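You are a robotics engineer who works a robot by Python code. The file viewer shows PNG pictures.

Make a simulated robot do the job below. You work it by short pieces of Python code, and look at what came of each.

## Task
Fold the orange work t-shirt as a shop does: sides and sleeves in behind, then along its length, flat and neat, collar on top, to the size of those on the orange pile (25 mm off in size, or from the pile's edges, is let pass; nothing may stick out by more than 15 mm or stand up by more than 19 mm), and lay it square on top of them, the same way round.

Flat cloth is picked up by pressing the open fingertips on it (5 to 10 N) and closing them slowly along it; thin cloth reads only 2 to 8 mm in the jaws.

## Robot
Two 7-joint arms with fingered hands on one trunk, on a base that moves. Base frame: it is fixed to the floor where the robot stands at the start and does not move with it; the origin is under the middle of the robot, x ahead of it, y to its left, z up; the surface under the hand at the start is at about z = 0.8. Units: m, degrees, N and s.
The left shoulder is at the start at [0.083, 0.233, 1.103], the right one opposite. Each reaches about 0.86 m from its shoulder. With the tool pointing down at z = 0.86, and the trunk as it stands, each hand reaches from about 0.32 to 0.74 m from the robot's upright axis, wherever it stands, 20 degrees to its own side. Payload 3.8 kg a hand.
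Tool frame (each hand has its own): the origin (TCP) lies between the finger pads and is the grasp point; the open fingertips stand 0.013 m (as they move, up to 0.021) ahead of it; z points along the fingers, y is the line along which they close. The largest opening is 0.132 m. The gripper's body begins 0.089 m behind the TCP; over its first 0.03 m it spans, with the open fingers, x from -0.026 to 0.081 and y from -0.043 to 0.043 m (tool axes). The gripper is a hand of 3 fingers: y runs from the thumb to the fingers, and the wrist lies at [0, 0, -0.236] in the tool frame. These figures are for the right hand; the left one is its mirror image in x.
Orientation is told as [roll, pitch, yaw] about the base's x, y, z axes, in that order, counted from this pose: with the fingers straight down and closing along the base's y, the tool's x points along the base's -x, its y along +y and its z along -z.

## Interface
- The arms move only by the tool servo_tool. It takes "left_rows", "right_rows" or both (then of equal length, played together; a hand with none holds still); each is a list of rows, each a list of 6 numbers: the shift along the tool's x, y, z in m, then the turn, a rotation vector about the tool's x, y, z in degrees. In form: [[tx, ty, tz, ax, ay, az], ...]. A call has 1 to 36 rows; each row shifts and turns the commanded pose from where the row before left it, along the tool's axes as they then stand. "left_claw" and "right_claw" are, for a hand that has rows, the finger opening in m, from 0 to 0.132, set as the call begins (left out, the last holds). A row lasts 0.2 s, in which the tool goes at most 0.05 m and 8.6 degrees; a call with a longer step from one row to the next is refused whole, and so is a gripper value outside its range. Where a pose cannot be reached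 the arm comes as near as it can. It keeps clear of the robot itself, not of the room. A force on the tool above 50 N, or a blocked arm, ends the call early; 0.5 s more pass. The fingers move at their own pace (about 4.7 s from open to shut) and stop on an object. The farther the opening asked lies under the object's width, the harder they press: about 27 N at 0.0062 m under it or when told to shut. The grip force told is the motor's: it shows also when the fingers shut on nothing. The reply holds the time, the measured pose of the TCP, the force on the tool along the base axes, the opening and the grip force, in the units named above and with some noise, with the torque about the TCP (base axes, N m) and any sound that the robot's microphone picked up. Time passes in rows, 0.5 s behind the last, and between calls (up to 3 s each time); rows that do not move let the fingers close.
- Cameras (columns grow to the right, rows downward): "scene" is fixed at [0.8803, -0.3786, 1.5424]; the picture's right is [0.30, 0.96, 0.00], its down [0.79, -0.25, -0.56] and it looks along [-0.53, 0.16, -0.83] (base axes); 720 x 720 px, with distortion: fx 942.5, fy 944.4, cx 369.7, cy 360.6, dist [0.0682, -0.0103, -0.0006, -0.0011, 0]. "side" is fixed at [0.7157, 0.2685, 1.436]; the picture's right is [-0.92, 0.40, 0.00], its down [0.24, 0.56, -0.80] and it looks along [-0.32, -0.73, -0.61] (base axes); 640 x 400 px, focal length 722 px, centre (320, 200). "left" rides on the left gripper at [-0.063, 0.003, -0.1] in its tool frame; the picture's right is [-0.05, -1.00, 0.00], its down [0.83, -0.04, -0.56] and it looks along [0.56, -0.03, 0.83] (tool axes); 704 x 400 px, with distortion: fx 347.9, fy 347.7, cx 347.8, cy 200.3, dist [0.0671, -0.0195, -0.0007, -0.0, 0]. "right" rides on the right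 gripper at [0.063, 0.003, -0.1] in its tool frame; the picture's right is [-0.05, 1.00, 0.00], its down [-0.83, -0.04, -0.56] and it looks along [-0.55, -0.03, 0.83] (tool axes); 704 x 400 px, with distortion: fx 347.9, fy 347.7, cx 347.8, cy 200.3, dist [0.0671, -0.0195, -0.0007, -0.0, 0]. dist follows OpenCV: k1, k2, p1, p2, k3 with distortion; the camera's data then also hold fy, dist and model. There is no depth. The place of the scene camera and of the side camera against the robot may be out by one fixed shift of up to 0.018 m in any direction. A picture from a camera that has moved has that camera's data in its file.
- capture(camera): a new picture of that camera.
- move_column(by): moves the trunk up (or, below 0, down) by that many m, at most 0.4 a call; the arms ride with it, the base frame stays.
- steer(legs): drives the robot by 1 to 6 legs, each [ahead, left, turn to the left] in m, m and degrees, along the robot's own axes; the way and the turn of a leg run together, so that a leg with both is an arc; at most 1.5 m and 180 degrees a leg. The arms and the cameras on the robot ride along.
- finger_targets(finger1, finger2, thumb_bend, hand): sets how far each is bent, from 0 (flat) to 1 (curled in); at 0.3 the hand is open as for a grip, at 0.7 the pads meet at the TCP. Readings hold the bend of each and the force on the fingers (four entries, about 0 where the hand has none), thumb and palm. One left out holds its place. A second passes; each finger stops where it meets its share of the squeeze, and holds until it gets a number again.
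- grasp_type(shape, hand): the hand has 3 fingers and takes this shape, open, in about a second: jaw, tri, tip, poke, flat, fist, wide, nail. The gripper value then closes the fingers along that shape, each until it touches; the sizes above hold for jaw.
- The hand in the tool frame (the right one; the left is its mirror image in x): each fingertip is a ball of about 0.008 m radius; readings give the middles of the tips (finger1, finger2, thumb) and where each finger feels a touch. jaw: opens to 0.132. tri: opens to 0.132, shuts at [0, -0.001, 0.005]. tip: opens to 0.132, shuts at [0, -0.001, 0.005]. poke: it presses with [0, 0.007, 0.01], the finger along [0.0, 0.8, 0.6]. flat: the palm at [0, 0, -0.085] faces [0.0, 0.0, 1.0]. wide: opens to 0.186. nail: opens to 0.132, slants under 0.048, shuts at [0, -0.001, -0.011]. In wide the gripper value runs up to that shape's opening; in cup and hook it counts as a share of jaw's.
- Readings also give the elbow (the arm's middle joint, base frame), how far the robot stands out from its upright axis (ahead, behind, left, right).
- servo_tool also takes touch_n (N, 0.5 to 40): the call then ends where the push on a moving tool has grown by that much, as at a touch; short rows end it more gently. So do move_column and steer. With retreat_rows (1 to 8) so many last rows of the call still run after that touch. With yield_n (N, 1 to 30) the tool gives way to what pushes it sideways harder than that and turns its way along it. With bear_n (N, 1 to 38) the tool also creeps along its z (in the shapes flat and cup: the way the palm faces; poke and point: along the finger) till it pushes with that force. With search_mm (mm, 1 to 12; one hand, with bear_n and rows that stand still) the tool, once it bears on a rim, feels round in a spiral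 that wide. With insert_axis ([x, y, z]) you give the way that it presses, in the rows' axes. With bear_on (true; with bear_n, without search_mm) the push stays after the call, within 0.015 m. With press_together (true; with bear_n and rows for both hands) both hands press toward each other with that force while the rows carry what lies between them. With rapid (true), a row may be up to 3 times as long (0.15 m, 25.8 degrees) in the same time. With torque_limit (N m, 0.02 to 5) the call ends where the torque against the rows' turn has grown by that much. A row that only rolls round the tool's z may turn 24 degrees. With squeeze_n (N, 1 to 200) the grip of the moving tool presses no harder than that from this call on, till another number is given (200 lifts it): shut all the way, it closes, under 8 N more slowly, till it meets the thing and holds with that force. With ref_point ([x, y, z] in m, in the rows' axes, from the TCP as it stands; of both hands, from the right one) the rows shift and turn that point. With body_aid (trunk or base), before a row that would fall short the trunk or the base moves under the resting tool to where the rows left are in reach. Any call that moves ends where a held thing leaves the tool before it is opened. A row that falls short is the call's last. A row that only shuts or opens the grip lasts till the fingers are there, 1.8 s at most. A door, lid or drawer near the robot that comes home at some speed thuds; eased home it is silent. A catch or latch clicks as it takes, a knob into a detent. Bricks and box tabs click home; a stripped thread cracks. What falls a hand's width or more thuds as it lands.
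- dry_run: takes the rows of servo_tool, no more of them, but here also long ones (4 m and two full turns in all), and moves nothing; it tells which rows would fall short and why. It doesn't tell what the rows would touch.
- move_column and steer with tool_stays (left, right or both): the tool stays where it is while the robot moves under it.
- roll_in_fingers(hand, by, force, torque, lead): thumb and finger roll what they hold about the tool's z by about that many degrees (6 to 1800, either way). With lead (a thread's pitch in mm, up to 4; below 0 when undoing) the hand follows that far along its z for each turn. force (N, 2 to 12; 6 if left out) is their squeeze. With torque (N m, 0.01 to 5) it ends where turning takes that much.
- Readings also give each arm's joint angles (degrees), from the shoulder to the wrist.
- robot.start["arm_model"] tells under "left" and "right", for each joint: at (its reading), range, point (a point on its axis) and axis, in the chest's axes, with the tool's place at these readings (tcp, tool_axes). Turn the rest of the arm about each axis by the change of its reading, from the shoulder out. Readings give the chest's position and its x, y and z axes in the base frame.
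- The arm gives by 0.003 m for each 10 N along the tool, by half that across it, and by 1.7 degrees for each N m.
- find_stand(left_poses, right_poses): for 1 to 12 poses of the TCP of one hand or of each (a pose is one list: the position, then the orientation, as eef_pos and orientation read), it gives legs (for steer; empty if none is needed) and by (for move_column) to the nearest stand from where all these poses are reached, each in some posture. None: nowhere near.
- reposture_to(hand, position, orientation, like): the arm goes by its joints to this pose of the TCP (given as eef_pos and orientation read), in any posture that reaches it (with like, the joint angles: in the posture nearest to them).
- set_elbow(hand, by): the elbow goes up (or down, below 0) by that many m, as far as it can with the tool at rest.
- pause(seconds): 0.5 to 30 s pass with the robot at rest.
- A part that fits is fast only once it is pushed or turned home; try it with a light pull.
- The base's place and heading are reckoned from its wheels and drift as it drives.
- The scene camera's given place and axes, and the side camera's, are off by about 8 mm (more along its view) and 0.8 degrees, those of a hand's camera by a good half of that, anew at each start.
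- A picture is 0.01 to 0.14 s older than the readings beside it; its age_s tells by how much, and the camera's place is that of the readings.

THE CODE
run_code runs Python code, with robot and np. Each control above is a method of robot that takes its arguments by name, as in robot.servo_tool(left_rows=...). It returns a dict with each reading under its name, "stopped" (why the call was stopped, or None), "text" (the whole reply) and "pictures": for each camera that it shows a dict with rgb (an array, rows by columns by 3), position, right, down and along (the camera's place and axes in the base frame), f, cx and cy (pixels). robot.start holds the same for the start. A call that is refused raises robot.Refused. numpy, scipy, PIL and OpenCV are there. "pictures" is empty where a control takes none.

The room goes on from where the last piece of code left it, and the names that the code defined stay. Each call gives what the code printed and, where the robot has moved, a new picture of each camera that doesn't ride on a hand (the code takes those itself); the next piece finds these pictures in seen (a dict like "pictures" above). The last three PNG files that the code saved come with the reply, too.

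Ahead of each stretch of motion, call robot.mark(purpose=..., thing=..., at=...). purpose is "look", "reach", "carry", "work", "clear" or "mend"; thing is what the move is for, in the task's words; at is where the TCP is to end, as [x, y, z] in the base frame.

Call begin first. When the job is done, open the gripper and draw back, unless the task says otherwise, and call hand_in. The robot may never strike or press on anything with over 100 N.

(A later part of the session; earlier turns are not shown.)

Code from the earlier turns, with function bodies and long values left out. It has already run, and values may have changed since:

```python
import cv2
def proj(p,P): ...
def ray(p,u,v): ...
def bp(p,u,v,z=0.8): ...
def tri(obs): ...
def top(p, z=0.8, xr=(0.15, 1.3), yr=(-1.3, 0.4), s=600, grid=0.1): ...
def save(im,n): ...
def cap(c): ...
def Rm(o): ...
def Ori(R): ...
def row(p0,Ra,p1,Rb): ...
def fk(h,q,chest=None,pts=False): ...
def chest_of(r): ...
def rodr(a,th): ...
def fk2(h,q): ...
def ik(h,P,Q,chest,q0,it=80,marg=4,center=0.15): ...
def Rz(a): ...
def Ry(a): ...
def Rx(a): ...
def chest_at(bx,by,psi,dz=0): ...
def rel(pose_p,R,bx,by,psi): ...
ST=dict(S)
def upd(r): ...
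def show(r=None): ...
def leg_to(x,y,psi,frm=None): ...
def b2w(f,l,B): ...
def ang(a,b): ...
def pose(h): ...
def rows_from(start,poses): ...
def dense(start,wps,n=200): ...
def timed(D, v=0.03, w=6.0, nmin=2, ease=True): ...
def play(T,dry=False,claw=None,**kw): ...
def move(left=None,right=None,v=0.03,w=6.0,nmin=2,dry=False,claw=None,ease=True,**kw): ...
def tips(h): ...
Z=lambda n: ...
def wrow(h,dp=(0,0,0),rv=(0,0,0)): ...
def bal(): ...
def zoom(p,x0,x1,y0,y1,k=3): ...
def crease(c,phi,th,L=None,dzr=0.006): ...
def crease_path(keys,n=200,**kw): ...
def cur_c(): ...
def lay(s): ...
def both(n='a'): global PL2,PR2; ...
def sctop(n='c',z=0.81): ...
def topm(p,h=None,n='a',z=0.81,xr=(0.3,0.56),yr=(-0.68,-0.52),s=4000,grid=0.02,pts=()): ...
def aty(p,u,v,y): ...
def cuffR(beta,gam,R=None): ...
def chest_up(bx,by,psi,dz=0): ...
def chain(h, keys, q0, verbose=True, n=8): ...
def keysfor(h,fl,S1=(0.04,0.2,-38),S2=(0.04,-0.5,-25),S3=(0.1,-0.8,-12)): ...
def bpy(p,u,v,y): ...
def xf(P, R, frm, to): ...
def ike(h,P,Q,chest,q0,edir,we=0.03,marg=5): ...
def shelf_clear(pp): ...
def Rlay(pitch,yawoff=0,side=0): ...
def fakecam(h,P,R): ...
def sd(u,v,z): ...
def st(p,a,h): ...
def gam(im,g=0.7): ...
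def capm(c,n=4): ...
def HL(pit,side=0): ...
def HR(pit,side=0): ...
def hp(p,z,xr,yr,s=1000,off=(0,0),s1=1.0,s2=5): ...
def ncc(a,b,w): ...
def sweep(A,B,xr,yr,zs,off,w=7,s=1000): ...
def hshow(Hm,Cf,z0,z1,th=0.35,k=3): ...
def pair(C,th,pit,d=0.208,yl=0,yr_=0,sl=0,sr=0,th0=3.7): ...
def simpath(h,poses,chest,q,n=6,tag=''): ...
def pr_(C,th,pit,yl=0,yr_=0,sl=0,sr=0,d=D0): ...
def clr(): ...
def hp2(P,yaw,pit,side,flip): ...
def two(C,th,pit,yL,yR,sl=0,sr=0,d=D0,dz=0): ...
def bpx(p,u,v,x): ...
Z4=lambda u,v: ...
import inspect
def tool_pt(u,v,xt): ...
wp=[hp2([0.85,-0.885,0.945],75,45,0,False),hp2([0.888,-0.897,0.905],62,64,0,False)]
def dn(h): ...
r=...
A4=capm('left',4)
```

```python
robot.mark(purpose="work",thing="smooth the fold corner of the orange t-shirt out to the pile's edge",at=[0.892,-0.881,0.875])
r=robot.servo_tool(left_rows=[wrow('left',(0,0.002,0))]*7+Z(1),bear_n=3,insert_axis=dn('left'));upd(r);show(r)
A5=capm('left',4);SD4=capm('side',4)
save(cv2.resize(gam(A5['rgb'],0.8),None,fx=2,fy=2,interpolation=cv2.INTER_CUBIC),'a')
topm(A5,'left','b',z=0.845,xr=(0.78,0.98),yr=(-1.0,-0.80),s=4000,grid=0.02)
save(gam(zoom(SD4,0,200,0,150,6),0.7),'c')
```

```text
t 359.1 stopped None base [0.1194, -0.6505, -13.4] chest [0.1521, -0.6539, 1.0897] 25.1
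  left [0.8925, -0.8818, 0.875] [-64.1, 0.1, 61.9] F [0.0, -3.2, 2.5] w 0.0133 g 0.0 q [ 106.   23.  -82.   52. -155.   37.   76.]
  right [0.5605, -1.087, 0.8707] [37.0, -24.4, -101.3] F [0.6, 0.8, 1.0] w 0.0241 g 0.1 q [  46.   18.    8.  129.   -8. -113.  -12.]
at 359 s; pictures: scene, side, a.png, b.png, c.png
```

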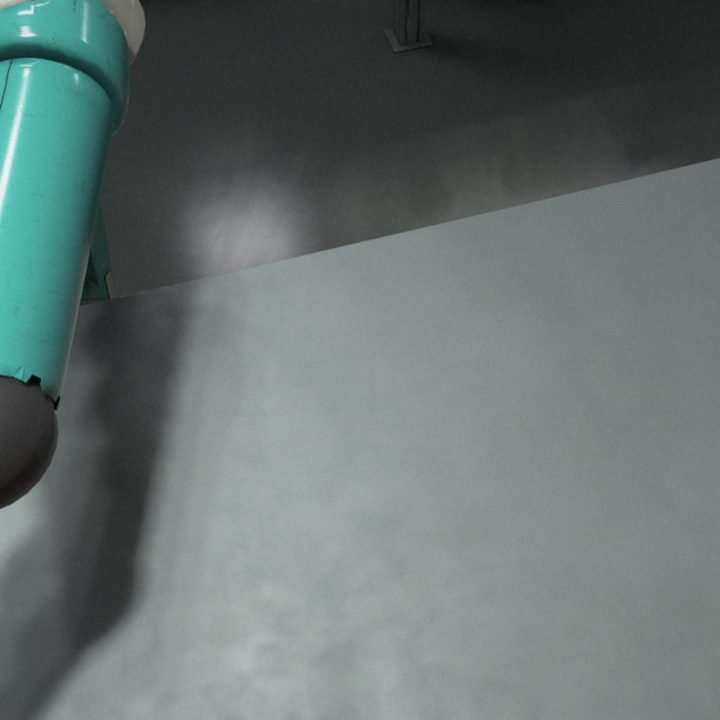

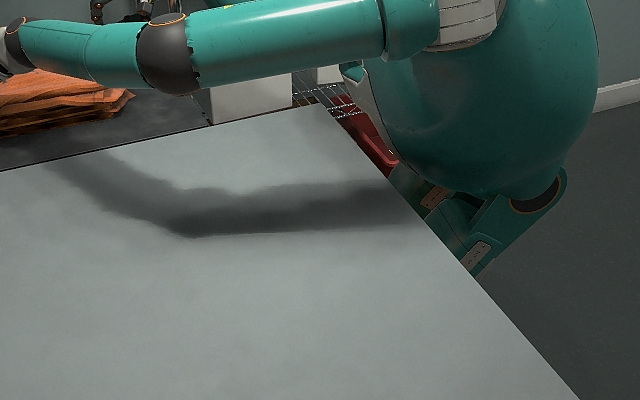

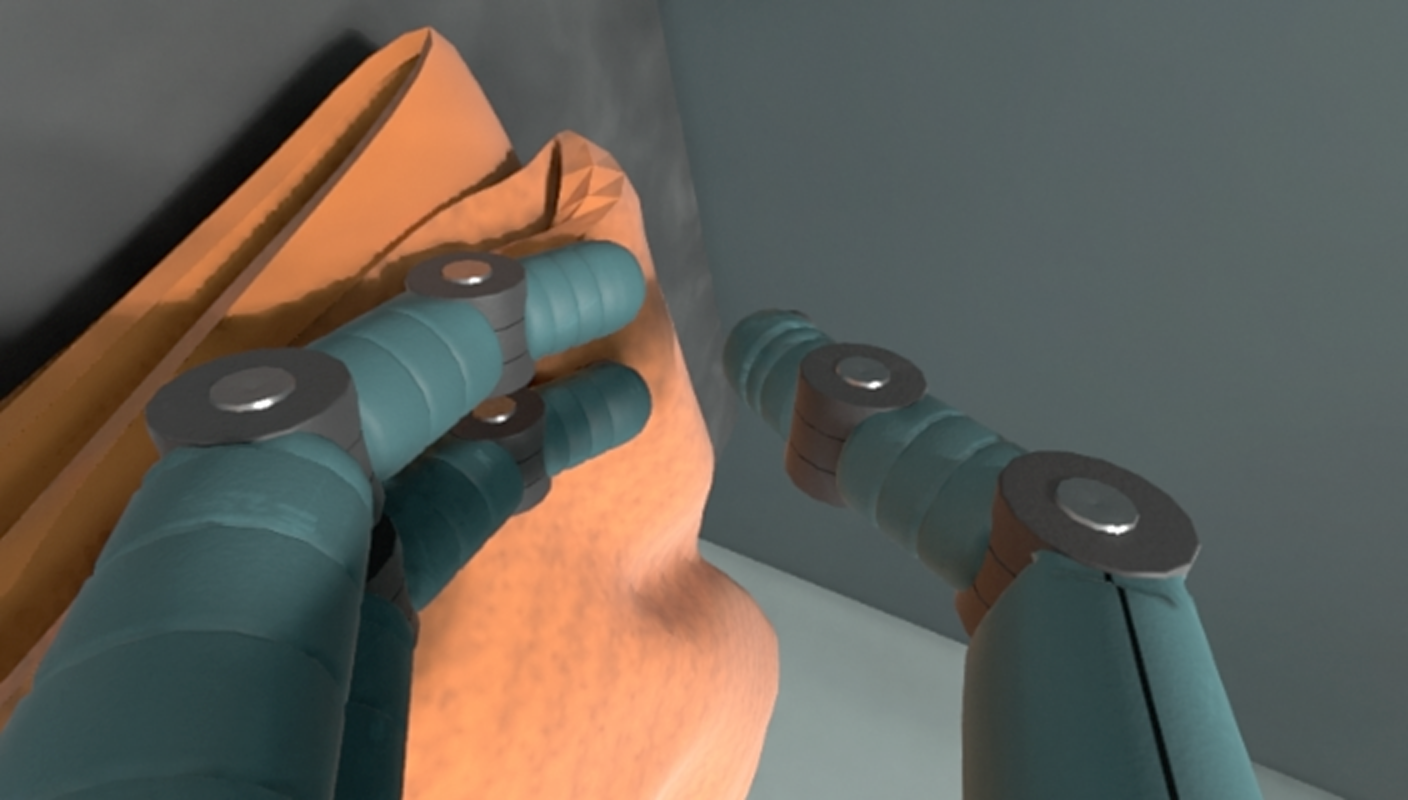

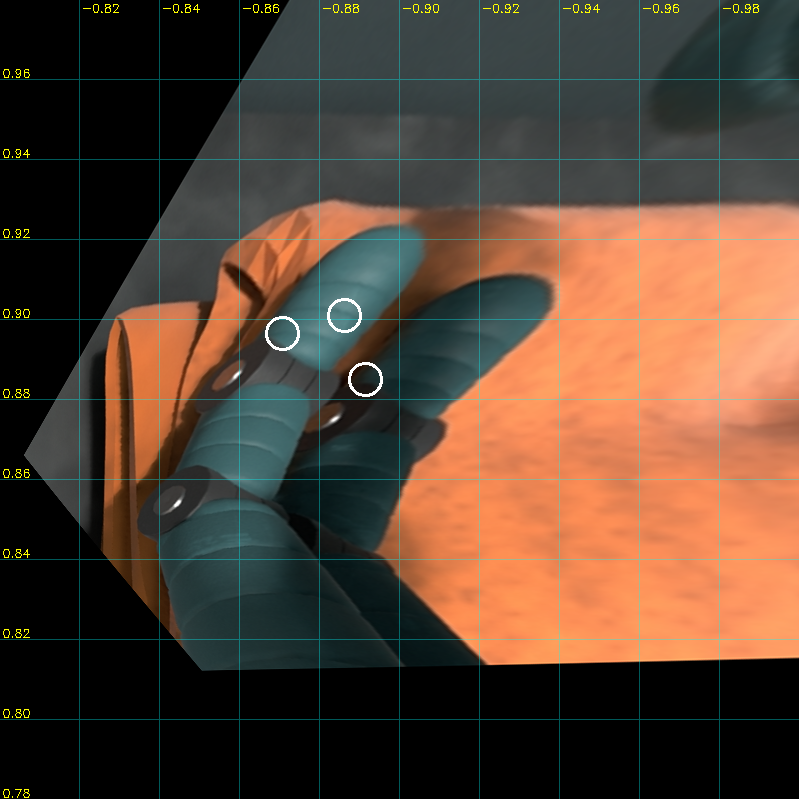

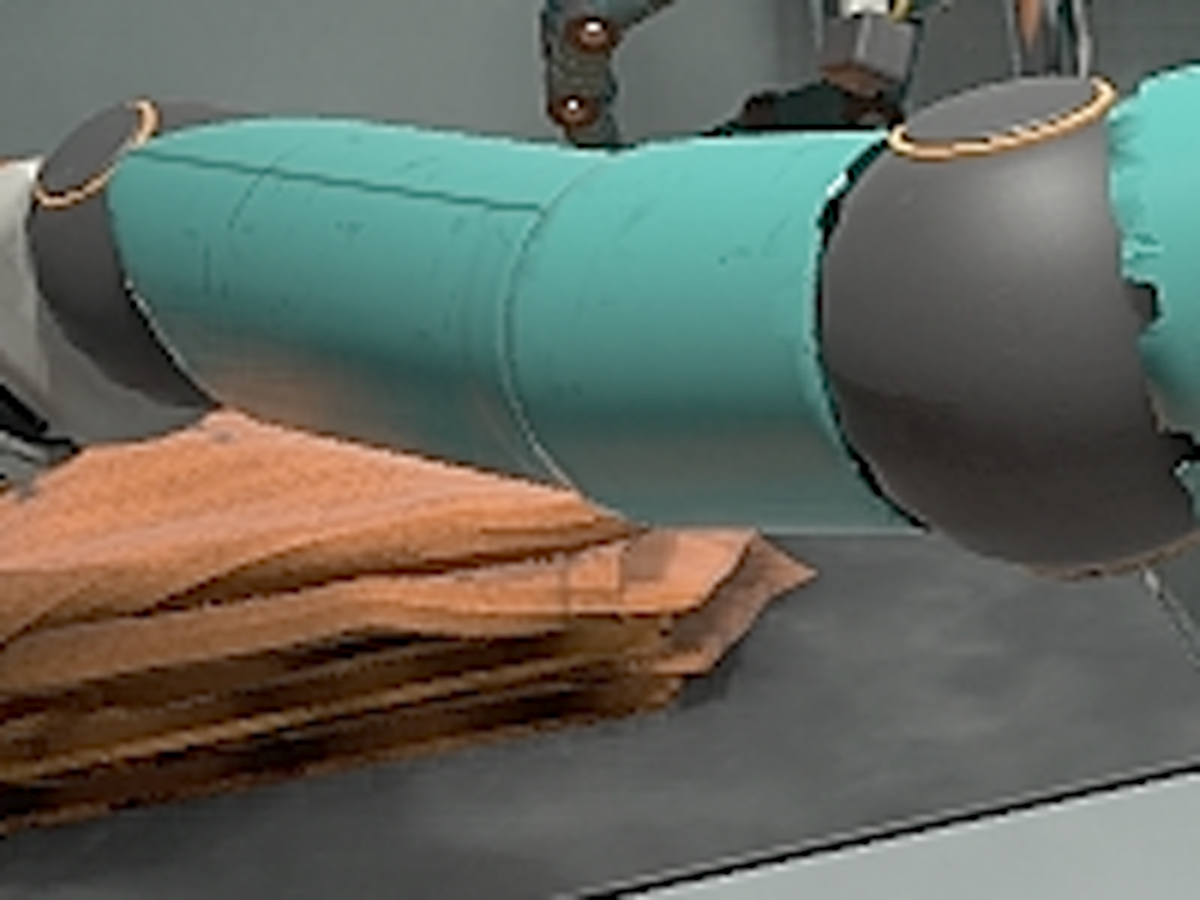

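```python
robot.mark(purpose="work",thing="press the fold of the orange t-shirt flat",at=[0.918,-0.886,0.873])
wp=[hp2([0.894,-0.882,0.896],61,64,0,False),hp2([0.915,-0.886,0.899],59,65,0,False),hp2([0.918,-0.886,0.879],59,65,0,False)]
r=move(left=wp,v=0.009,w=3,dry=True);print(r['text'][:60])
if 'every row' in r['text']:
    r=move(left=wp,v=0.009,w=3)
    r=robot.servo_tool(left_rows=Z(6),bear_n=8,insert_axis=dn('left'));upd(r);show(r)
    A5=capm('left',4)
    save(cv2.resize(gam(A5['rgb'],0.8),None,fx=2,fy=2,interpolation=cv2.INTER_CUBIC),'a')
```

```text
10 rows: every row is in reach []
every row is in reach
left fingertips at the last pose, as n
t 361.5 stopped None base [0.1194, -0.6505, -13.4] chest [0.1523, -0.6538, 1.0897] 25.1
  left [0.9183, -0.8844, 0.8788] [-65.0, -0.1, 59.1] F [-0.3, -1.1, 0.6] w 0.0122 g 0.0 q [ 106.   20.  -82.   41. -148.   28.   67.]
  right [0.5607, -1.0869, 0.8708] [37.0, -24.5, -101.3] F [0.5, 0.9, 1.2] w 0.0241 g 0.1 q [  46.   18.    8.  129.   -8. -113.  -12.]
t 363.3 stopped None base [0.1194, -0.6505, -13.4] chest [0.1518, -0.6534, 1.0896] 25.1
  left [0.918, -0.8846, 0.8723] [-64.8, 0.0, 59.0] F [0.1, 0.1, 8.2] w 0.0126 g 0.0 q [ 106.   19.  -82.   40. -148.   27.   66.]
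  right [0.56, -1.0866, 0.871] [37.0, -24.5, -101.3] F [0.5, 0.8, 1.0] w 0.0241 g 0.1 q [  46.   18.    8.  129.   -8. -113.  -12.]
at 363 s; pictures: scene, side, a.png
```

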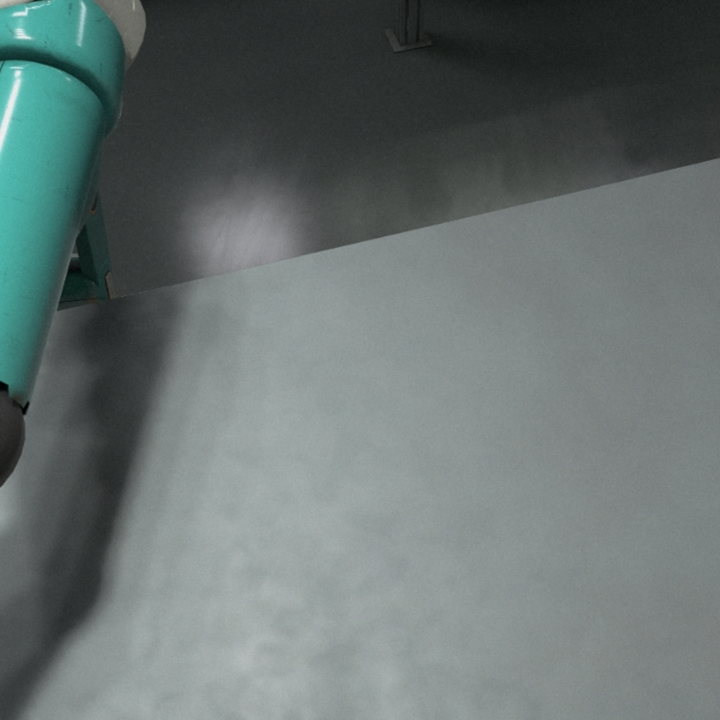

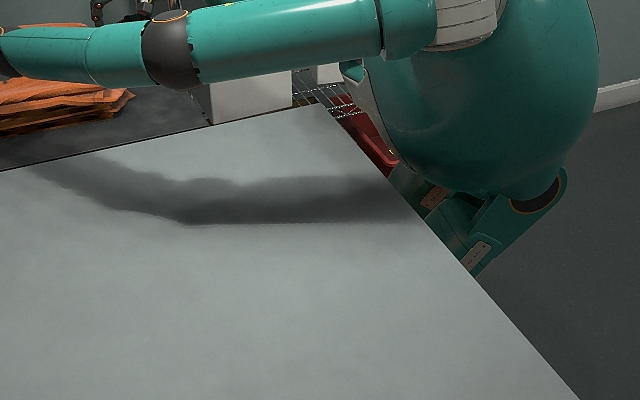

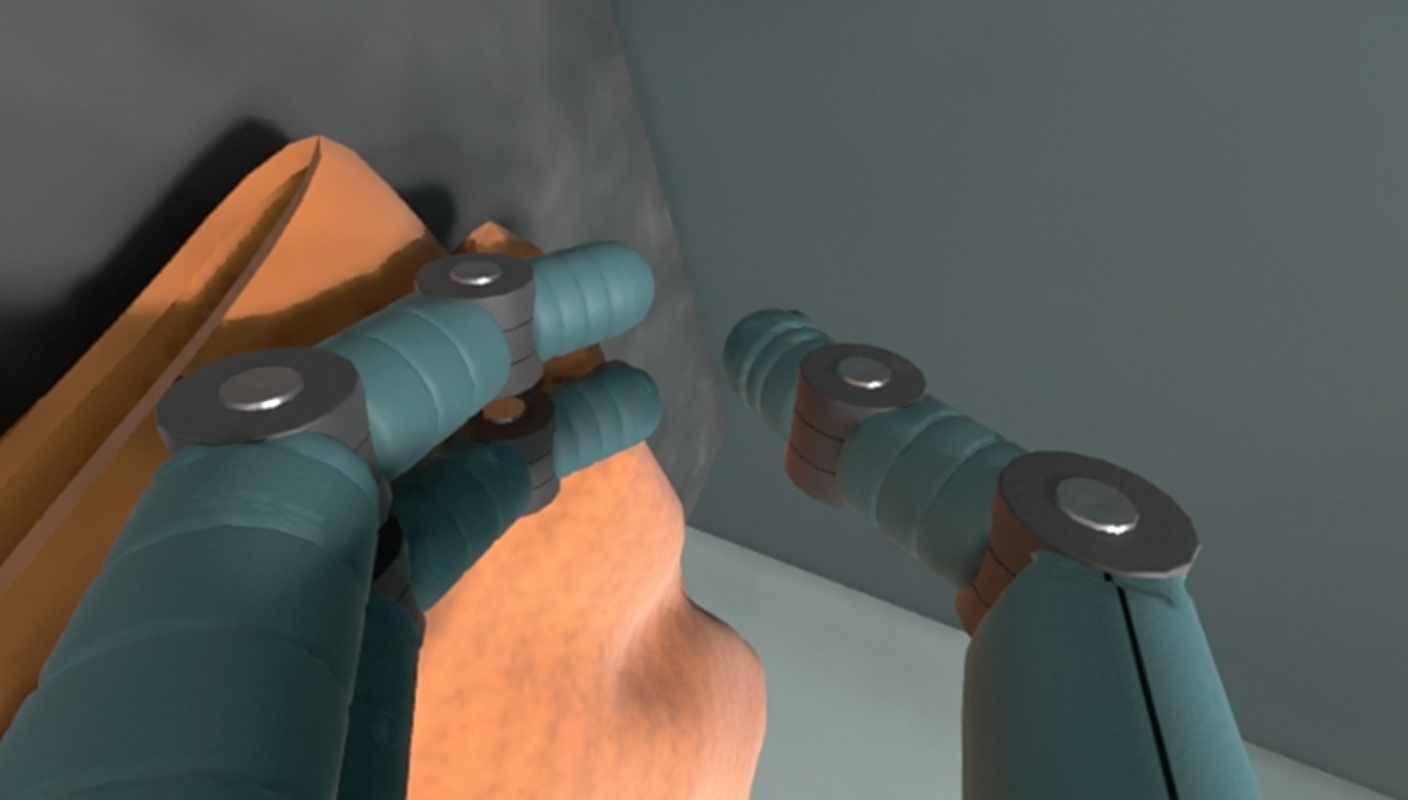

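```python
robot.mark(purpose="work",thing="press the fold of the orange t-shirt flat",at=[0.912,-0.925,0.873])
wp=[hp2([0.917,-0.887,0.895],59,66,0,False),hp2([0.912,-0.915,0.902],56,68,0,False)]
wp2=[hp2([0.912,-0.925,0.879],55,68,0,False)]
r=move(left=wp+wp2,v=0.009,w=3,dry=True);print(r['text'][:160])
if 'every row' in r['text']:
    r=move(left=wp,v=0.009,w=3)
    A5=capm('left',4)
    save(cv2.resize(gam(A5['rgb'],0.8),None,fx=2,fy=2,interpolation=cv2.INTER_CUBIC),'a')
    r=move(left=wp2,v=0.009,w=3)
    r=robot.servo_tool(left_rows=Z(6),bear_n=8,insert_axis=dn('left'));upd(r);show(r)
    A6=capm('left',4)
    save(cv2.resize(gam(A6['rgb'],0.8),None,fx=2,fy=2,interpolation=cv2.INTER_CUBIC),'b')
```

```text
11 rows: every row is in reach []
every row is in reach
left fingertips at the last pose, as now bent (base frame): [[0.919, -0.915, 0.86], [0.905, -0.934, 0.862], [0.92, -0.93, 0.887]]
t 365.4 stopped None base [0.1194, -0.6505, -13.4] chest [0.1524, -0.6538, 1.0896] 25.1
  left [0.9128, -0.9149, 0.8981] [-67.9, -0.3, 56.3] F [-0.1, -1.1, -0.4] w 0.0133 g 0.1 q [ 107.   16.  -81.   36. -150.   24.   66.]
  right [0.5605, -1.087, 0.8708] [37.0, -24.5, -101.3] F [0.7, 0.8, 1.1] w 0.0241 g 0.0 q [  46.   18.    8.  129.   -8. -113.  -12.]
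t 366.7 stopped None base [0.1194, -0.6505, -13.4] chest [0.1521, -0.6538, 1.0896] 25.1
  left [0.9115, -0.9248, 0.8791] [-67.9, 0.0, 54.8] F [-0.5, -0.3, 1.6] w 0.0129 g 0.1 q [ 106.   12.  -82.   28. -146.   18.   62.]
  right [0.5603, -1.0869, 0.8709] [37.0, -24.5, -101.3] F [0.6, 0.8, 1.1] w 0.0241 g 0.0 q [  46.   18.    8.  129.   -8. -113.  -12.]
t 368.4 stopped None base [0.1194, -0.6505, -13.4] chest [0.1517, -0.6533, 1.0896] 25.1
  left [0.9107, -0.9248, 0.8758] [-67.9, 0.1, 54.5] F [0.0, 0.7, 7.5] w 0.0122 g 0.1 q [ 106.   11.  -82.   27. -146.   18.   61.]
  right [0.56, -1.0865, 0.8708] [37.0, -24.5, -101.3] F [0.6, 0.9, 1.2] w 0.0241 g 0.1 q [  46.   18.    8.  129.   -8. -113.  -12.]
at 368 s; pictures: scene, side, a.png, b.png
```

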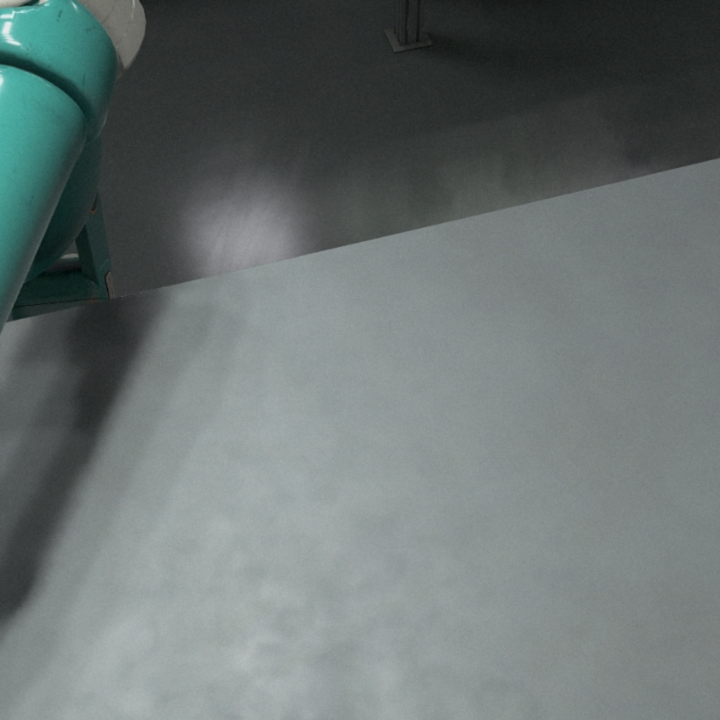

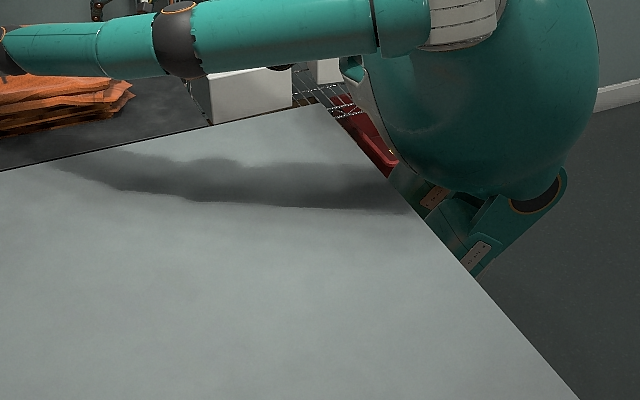

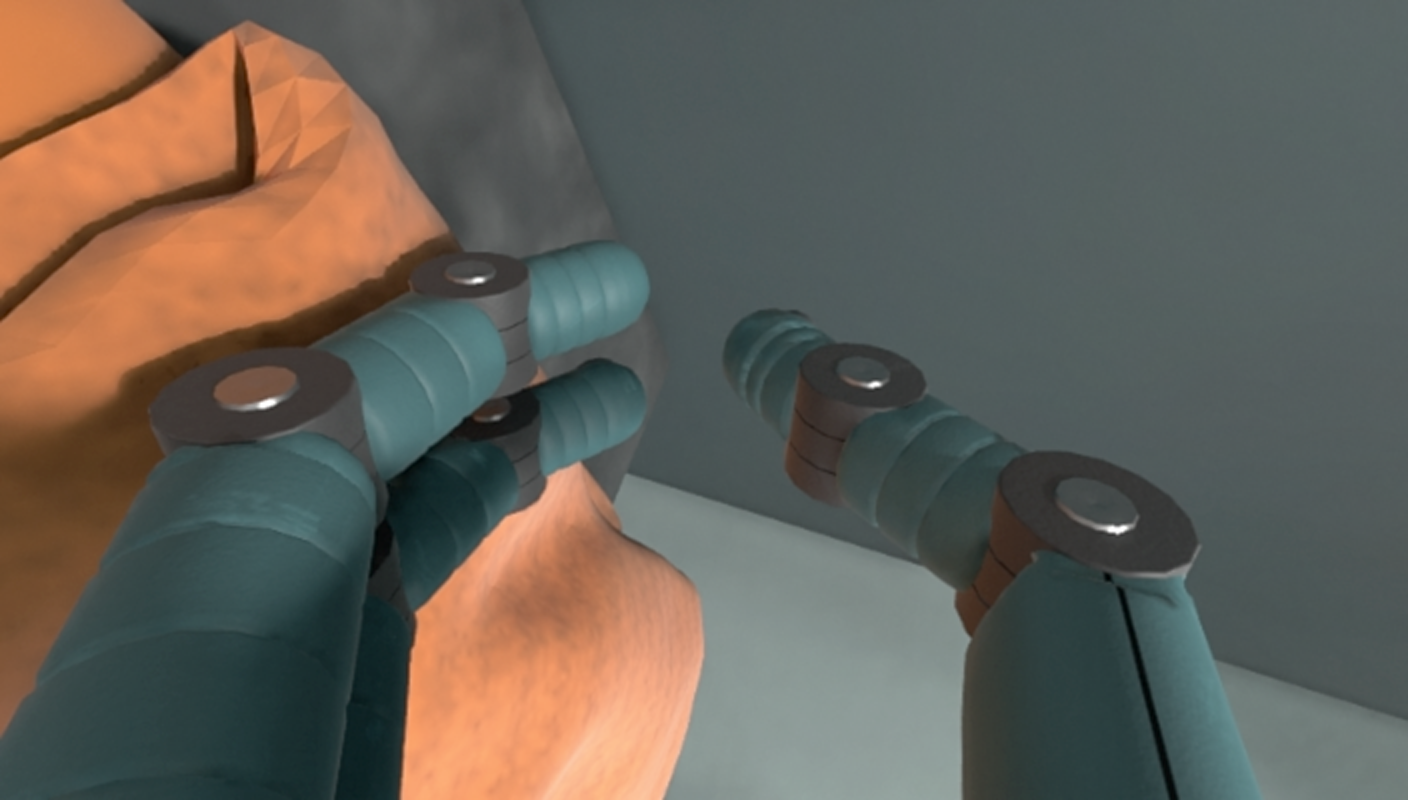

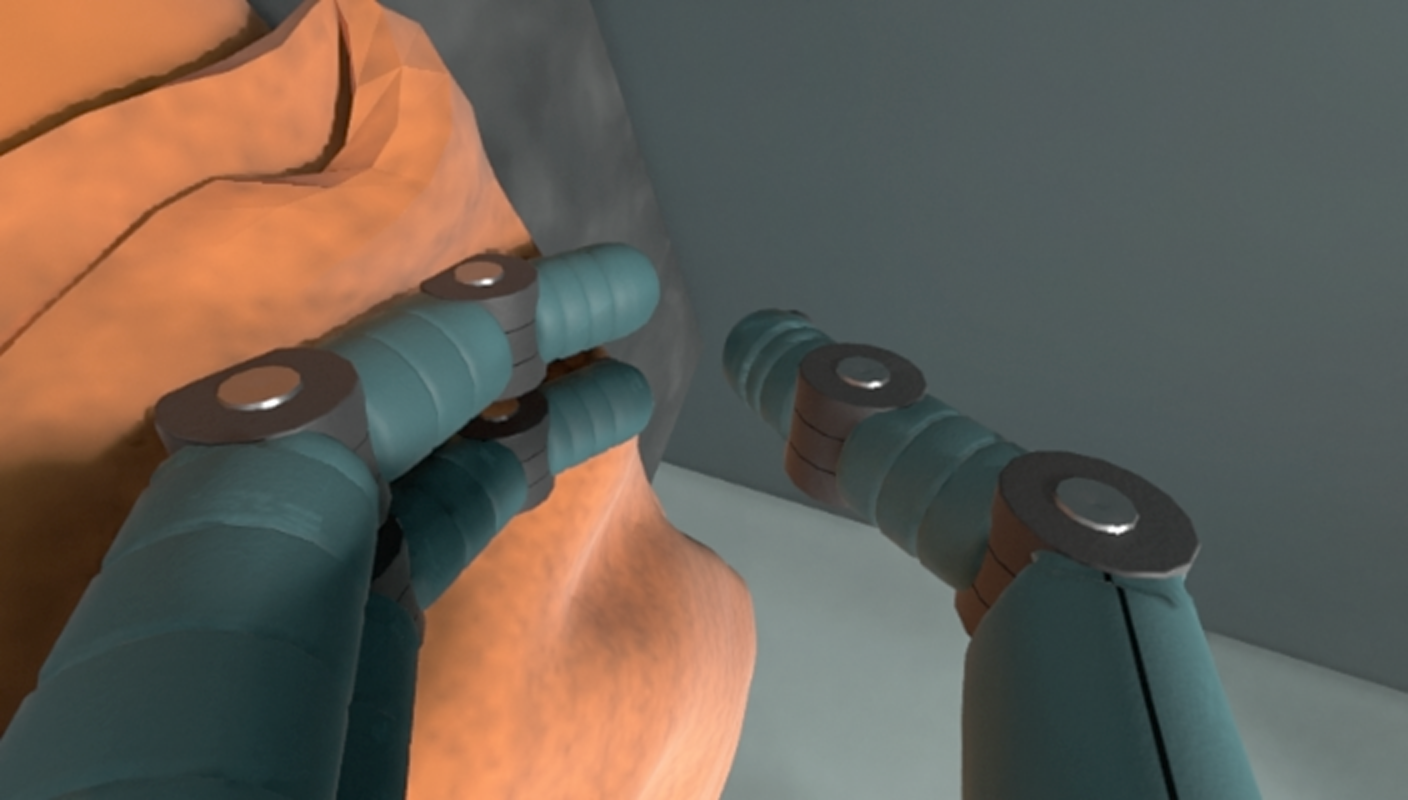

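```python
print([np.round(bpy(A5,248/2,22/2,y),3).tolist() for y in (-0.852,-0.858,-0.864)],[np.round(bpy(A5,372/2,108/2,y),3).tolist() for y in (-0.868,-0.875,-0.882)])
print([np.round(bpy(A5,700/2,620/2,y),3).tolist() for y in (-1.03,-1.07,-1.10)])
qr=np.array(ST['right_joint angles']);ch=chest_of(ST)
print(robot.start['arm_model']['right']['range'])
def rollp(P,yaw,pit,roll):  # roll about the tool's own z, 0 = two fingers on top
    p,R=hp2(P,yaw,pit,0,True);return (p,R@Rz(roll))
base=[pose('right'),hp2([0.60,-1.07,0.92],80,42,-18,True),hp2([0.70,-1.05,0.95],80,58,-5,True)]
print('thumb below');simpath('right',base+[rollp([0.88,-1.05,0.92],80,65,0),rollp([0.90,-1.10,0.875],76,65,0),rollp([0.91,-0.97,0.875],85,65,0),rollp([0.65,-1.10,0.875],65,65,0)],ch,qr)
for sg in (1,-1):
    print('roll',sg);simpath('right',base+[rollp([0.76,-1.05,0.96],80,62,sg*60),rollp([0.82,-1.05,0.96],80,65,sg*120),rollp([0.88,-1.05,0.92],80,65,sg*180),rollp([0.90,-1.10,0.875],76,65,180),rollp([0.91,-0.97,0.875],85,65,180),rollp([0.65,-1.10,0.875],65,65,180)],ch,qr,n=8)
```

```text
[[0.912, -0.852, 0.862], [0.918, -0.858, 0.852], [0.924, -0.864, 0.842]] [[0.918, -0.868, 0.862], [0.924, -0.875, 0.853], [0.93, -0.882, 0.845]]
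[[0.884, -1.03, 0.889], [0.887, -1.07, 0.881], [0.889, -1.1, 0.875]]
[[-66.0, 170.0], [-23.0, 147.0], [-147.0, 147.0], [2.0, 144.0], [-164.0, 164.0], [-115.0, 115.0], [-172.0, 172.0]]
thumb below
 r0 [  48    8   14  129  -16 -111  -23] err 0.000 sw 0.32 elb [ 0.27 -0.95  0.79] wr [ 0.44 -0.98  1.04] clear 0.025
 r1 [  57    5   20  128  -12 -109  -25] err 0.000 sw 0.33 elb [ 0.32 -0.93  0.82] wr [ 0.44 -0.99  1.08] clear 0.027
 r2 [ 62   4  23 115  -1 -90 -15] err 0.000 sw 0.38 elb [ 0.34 -0.92  0.83] wr [ 0.5  -1.    1.07] clear 0.040
 r3 [ 77  10  21  68   1 -54  -6] err 0.000 sw 0.55 elb [ 0.4  -0.94  0.9 ] wr [ 0.67 -1.01  1.02] clear 0.055
 r4 [ 80  15  21  51   1 -41  -4] err 0.000 sw 0.58 elb [ 0.41 -0.96  0.92] wr [ 0.69 -1.05  0.97] clear 0.044
 r5 [ 78   7  13  58   1 -44  -2] err 0.000 sw 0.57 elb [ 0.41 -0.92  0.91] wr [ 0.7  -0.95  0.97] clear 0.053
 r6 [ 42   8  16 120  -5 -72   7] err 0.000 sw 0.36 elb [ 0.24 -0.95  0.78] wr [ 0.46 -1.01  0.97] clear 0.025
roll 1
 r0 [  48    8   14  129  -16 -111  -23] err 0.000 sw 0.32 elb [ 0.27 -0.95  0.79] wr [ 0.44 -0.98  1.04] clear 0.025
 r1 [  57    4   20  128  -13 -109  -26] err 0.000 sw 0.33 elb [ 0.32 -0.92  0.82] wr [ 0.44 -0.99  1.08] clear 0.027
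 r2 [ 62   4  22 115  -1 -90 -14] err 0.000 sw 0.38 elb [ 0.34 -0.92  0.83] wr [ 0.5  -1.    1.07] clear 0.039
 r3 [ 72  -3  34 103  -5 -80  38] err 0.000 sw 0.43 elb [ 0.38 -0.88  0.87] wr [ 0.55 -1.01  1.07] clear 0.050
 r4 [ 81  -6  43  89  -9 -67  92] err 0.000 sw 0.49 elb [ 0.41 -0.86  0.91] wr [ 0.61 -1.01  1.06] clear 0.075
 r5 [ 94  -8  65  69 -16 -50 140] err 0.000 sw 0.55 elb [ 0.43 -0.84  0.96] wr [ 0.67 -1.01  1.02] clear 0.102
 r6 [ 98  -1  79  52 -19 -36 134] err 0.000 sw 0.58 elb [ 0.45 -0.88  0.98] wr [ 0.69 -1.05  0.97] clear 0.103
 r7 [102 -14  84  59 -20 -38 126] err 0.000 sw 0.57 elb [ 0.44 -0.81  0.99] wr [ 0.7  -0.95  0.97] clear 0.103
 r8 [ 57 -19  42 121  -9 -68 152] err 0.000 sw 0.36 elb [ 0.3  -0.81  0.82] wr [ 0.46 -1.01  0.97] clear 0.025
roll -1
 r0 [  48    8   14  129  -16 -111  -23] err 0.000 sw 0.32 elb [ 0.27 -0.95  0.79] wr [ 0.44 -0.98  1.04] clear 0.025
 r1 [  57    4   20  128  -13 -109  -26] err 0.000 sw 0.33 elb [ 0.32 -0.92  0.82] wr [ 0.44 -0.99  1.08] clear 0.027
 r2 [ 62   4  22 115  -1 -90 -14] err 0.000 sw 0.38 elb [ 0.34 -0.92  0.83] wr [ 0.5  -1.    1.07] clear 0.039
 r3 [ 63  27   4 102  14 -77 -47] err 0.000 sw 0.44 elb [ 0.33 -1.03  0.87] wr [ 0.55 -1.01  1.07] clear -0.015
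 r4 [ 72  43 -20  88  22 -60 -87] err 0.000 sw 0.49 elb [ 0.35 -1.09  0.94] wr [ 0.61 -1.01  1.06] clear -0.068
 r5 [  88   49  -52   68   27  -41 -128] err 0.000 sw 0.55 elb [ 0.38 -1.1   1.01] wr [ 0.67 -1.01  1.02] clear -0.068
 r6 [  92   46  -64   52   28  -30 -121] err 0.000 sw 0.58 elb [ 0.4  -1.08  1.02] wr [ 0.69 -1.05  0.97] clear -0.068
 r7 [  96   41  -72   59   25  -32 -113] err 0.000 sw 0.57 elb [ 0.42 -1.05  1.03] wr [ 0.7  -0.95  0.97] clear -0.057
 r8 [ 74  80 -65 121   8 -68 -83] err 0.000 sw 0.36 elb [ 0.24 -1.2   1.06] wr [ 0.46 -1.01  0.97] clear -0.075
at 368 s; pictures: none, as the robot has not moved
```

```python
wpR=[hp2([0.572,-1.078,0.915],80,34,-23,True),hp2([0.63,-1.06,0.945],80,45,-14,True),rollp([0.70,-1.045,0.96],80,56,25),rollp([0.76,-1.04,0.965],80,61,75),rollp([0.81,-1.04,0.96],80,64,130),rollp([0.86,-1.04,0.94],80,65,180)]
simpath('right',[pose('right')]+wpR,ch,qr,n=8)
r=move(right=wpR,v=0.025,w=8,dry=True);print(r['text'][:400])
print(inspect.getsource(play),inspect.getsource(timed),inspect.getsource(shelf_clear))
```

```text
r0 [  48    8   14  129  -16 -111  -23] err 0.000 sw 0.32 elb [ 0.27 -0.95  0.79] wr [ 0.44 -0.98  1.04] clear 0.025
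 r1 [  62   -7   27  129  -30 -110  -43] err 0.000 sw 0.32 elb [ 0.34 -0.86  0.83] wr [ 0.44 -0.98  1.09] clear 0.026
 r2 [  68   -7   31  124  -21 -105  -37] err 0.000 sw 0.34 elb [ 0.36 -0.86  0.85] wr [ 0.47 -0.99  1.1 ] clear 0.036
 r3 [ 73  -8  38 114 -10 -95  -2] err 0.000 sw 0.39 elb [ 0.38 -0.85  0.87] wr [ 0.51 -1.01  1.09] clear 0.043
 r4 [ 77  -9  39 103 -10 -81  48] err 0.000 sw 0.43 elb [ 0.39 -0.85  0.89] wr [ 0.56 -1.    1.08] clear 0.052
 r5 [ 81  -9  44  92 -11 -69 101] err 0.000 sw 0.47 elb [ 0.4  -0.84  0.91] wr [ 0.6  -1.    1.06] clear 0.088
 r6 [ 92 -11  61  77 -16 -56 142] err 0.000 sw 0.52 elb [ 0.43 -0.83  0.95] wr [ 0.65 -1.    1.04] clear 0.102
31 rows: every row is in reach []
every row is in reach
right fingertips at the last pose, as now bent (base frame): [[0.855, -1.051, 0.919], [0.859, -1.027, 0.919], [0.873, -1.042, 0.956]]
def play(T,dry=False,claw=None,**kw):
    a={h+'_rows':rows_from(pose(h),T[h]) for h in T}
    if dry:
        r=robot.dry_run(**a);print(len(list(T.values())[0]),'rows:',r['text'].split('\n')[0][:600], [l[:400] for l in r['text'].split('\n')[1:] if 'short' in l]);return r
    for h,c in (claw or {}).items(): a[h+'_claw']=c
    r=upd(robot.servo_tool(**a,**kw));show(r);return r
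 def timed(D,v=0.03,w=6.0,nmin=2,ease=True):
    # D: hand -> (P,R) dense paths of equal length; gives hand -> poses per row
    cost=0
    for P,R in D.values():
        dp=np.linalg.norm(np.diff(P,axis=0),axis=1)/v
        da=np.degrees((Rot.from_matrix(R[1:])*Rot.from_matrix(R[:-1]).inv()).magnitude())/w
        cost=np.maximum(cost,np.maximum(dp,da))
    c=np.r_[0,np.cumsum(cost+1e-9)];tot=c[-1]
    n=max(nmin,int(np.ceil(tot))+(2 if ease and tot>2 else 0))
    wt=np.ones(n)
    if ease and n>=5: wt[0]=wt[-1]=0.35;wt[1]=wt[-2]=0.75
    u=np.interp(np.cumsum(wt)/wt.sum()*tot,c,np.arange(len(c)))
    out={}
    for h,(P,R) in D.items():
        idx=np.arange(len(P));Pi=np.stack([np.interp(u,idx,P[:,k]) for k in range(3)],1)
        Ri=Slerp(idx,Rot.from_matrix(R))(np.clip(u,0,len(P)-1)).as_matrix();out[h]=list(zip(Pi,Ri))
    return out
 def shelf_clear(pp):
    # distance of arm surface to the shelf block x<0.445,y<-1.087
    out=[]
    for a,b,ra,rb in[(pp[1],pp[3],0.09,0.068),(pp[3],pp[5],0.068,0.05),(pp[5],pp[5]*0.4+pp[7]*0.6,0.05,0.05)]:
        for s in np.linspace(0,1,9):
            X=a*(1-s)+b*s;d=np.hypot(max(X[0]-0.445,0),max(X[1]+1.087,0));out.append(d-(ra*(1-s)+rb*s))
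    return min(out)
at 368 s; pictures: scene, side
```

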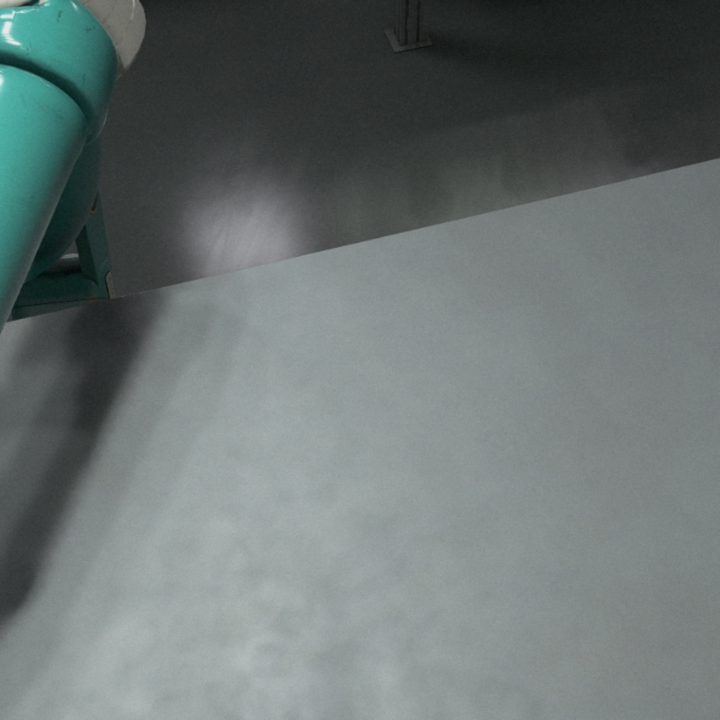

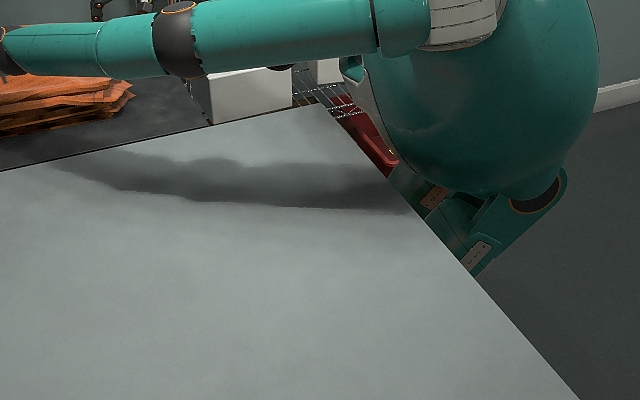

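```python
robot.mark(purpose="reach",thing="right half of the fold of the orange t-shirt",at=[0.86,-1.04,0.94])
r=move(right=wpR[:4],v=0.025,w=8,claw={'right':0.013});clr()
B1=capm('right',5)
save(cv2.resize(gam(B1['rgb'],0.8),None,fx=2,fy=2,interpolation=cv2.INTER_CUBIC),'a')
topm(B1,None,'b',z=0.86,xr=(0.62,0.98),yr=(-1.18,-0.80),s=2400,grid=0.02)
print(B1['position'])
```

```text
t 373.1 stopped None base [0.1194, -0.6505, -13.4] chest [0.152, -0.6536, 1.089] 25.2
  left [0.9109, -0.9249, 0.8763] [-68.0, 0.1, 54.6] F [0.5, 0.0, 7.9] w 0.0133 g 0.1 q [ 106.   12.  -82.   27. -146.   18.   62.]
  right [0.7596, -1.0397, 0.964] [25.0, 57.7, -160.9] F [0.7, 1.8, 1.2] w 0.0136 g 0.0 q [ 78. -10.  42. 103. -11. -81.  46.]
elbow [ 0.392 -0.837  0.893] wrist [ 0.556 -1.005  1.079] clear 0.085
[ 0.705 -1.017  1.066]
at 373 s; pictures: scene, side, a.png, b.png
```

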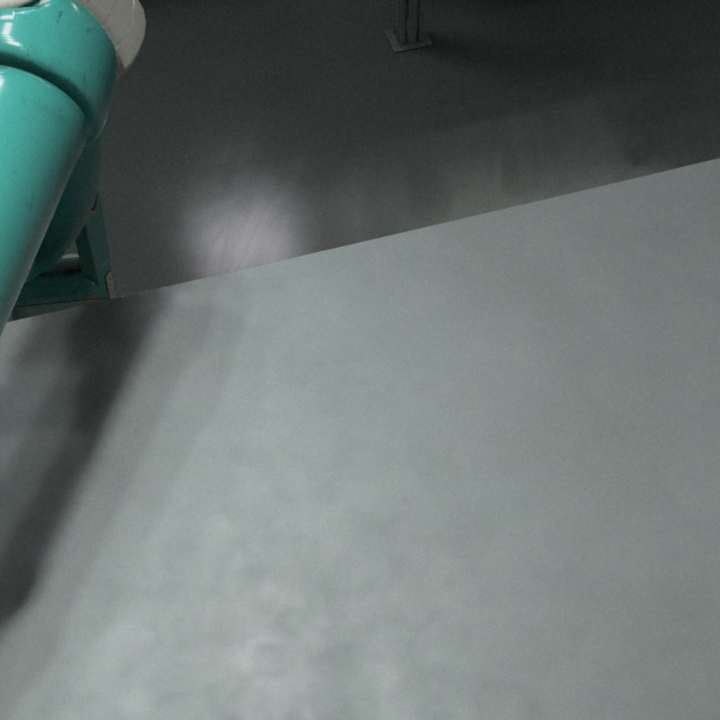

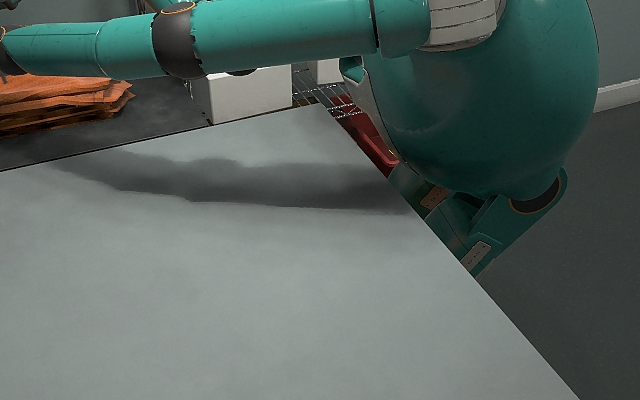

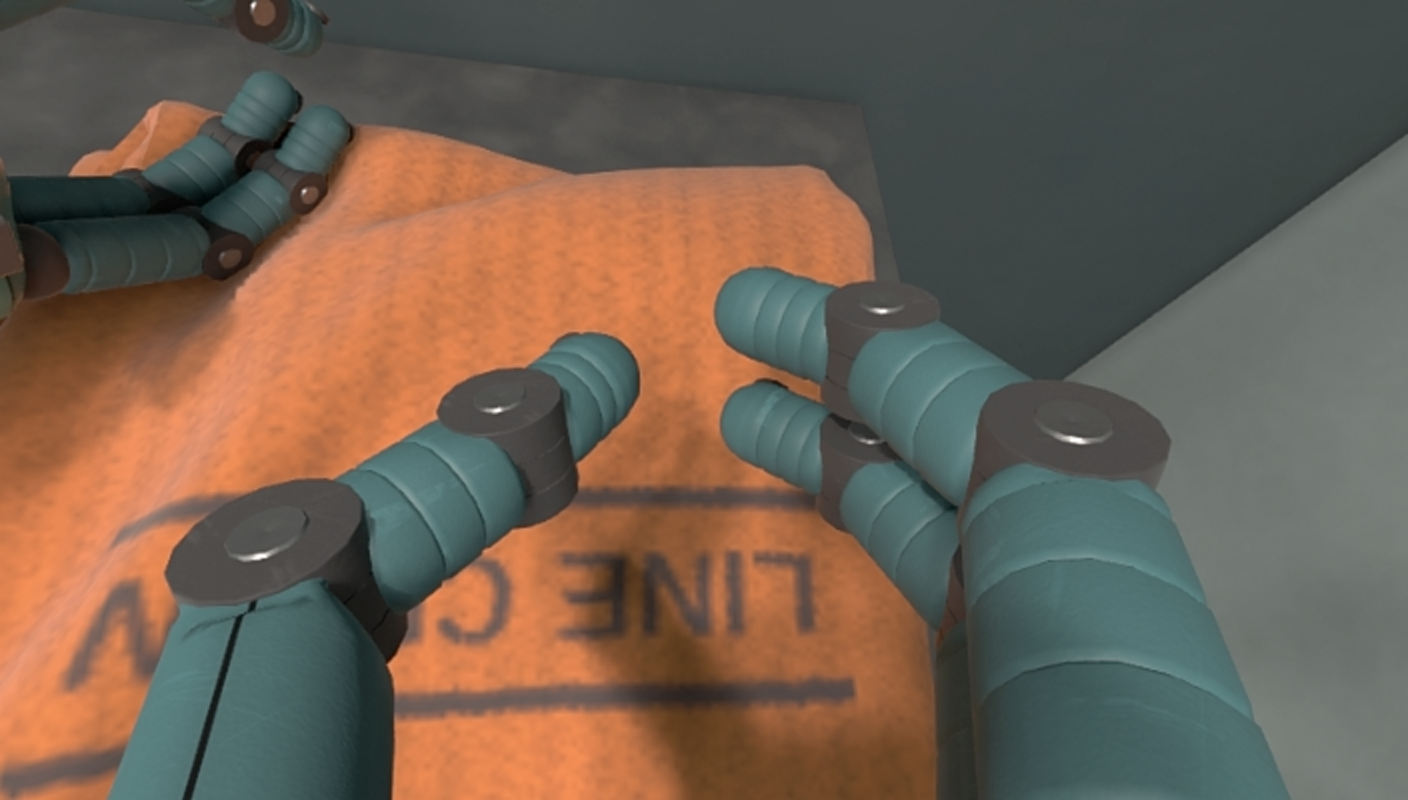

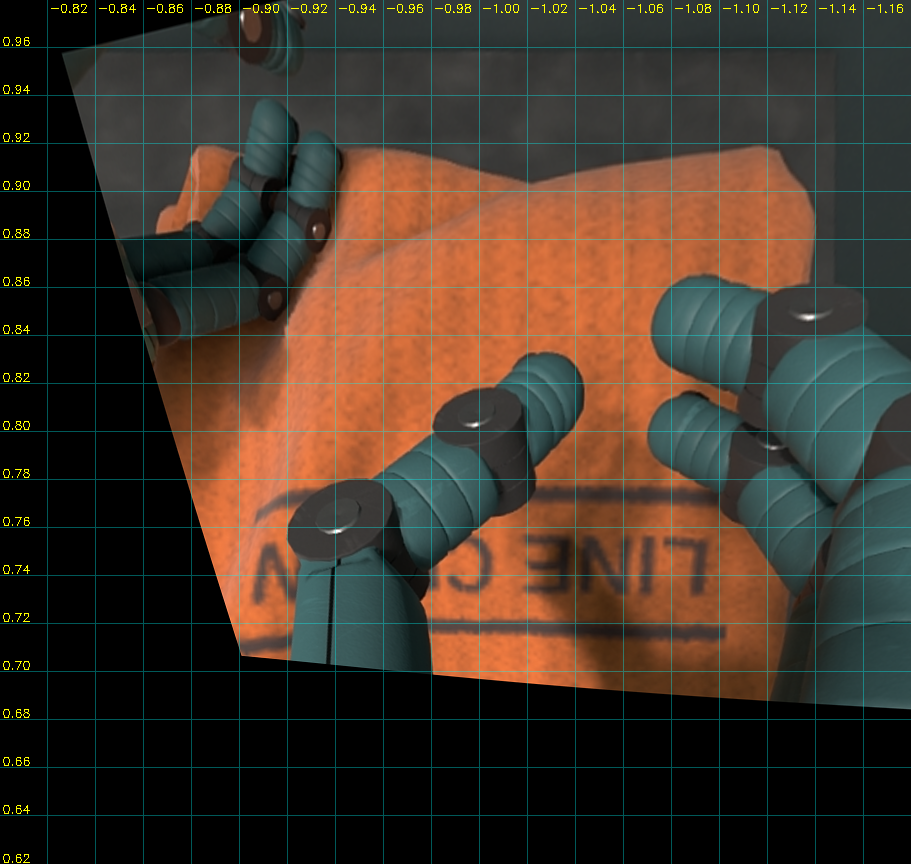

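```python
wp=[rollp([0.81,-1.055,0.96],79,64,130),rollp([0.86,-1.075,0.94],77,65,180)]
simpath('right',[pose('right')]+wp+[rollp([0.90,-1.11,0.875],75,65,180)],chest_of(ST),np.array(ST['right_joint angles']),n=8)
r=move(right=wp,v=0.025,w=8,dry=True)
if 'every row' in r['text']:
    r=move(right=wp,v=0.025,w=8);clr()
    B2=capm('right',5);A6=capm('left',4)
    save(cv2.resize(gam(B2['rgb'],0.7),None,fx=2,fy=2,interpolation=cv2.INTER_CUBIC),'a')
    topm(B2,'right','b',z=0.865,xr=(0.74,0.98),yr=(-1.18,-0.86),s=3000,grid=0.02)
    save(cv2.resize(gam(A6['rgb'],0.8),None,fx=2,fy=2,interpolation=cv2.INTER_CUBIC),'c')
    print(B2['position'])
```

```text
r0 [ 77  -9  40 103 -10 -81  47] err 0.000 sw 0.43 elb [ 0.39 -0.84  0.89] wr [ 0.56 -1.    1.08] clear 0.084
 r1 [ 83  -8  46  91 -11 -69 100] err 0.000 sw 0.48 elb [ 0.41 -0.85  0.91] wr [ 0.6  -1.01  1.06] clear 0.086
 r2 [ 94  -9  65  75 -18 -54 141] err 0.000 sw 0.53 elb [ 0.43 -0.84  0.96] wr [ 0.65 -1.03  1.04] clear 0.102
 r3 [ 98   0  80  51 -20 -35 134] err 0.000 sw 0.59 elb [ 0.45 -0.88  0.98] wr [ 0.69 -1.05  0.97] clear 0.103
16 rows: every row is in reach []
t 376.8 stopped None base [0.1194, -0.6505, -13.4] chest [0.1518, -0.6536, 1.09] 25.1
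  left [0.9109, -0.925, 0.8763] [-68.0, 0.1, 54.6] F [0.4, 0.2, 8.0] w 0.0133 g 0.1 q [ 106.   11.  -82.   27. -146.   18.   61.]
  right [0.8605, -1.0753, 0.9396] [-64.9, 0.0, 77.2] F [0.6, 1.8, 1.3] w 0.0136 g 0.1 q [100. -11.  77.  74. -20. -52. 132.]
elbow [ 0.44  -0.823  0.987] wrist [ 0.652 -1.028  1.039] clear 0.103
[ 0.756 -1.116  0.978]
at 377 s; pictures: scene, side, a.png, b.png, c.png
```

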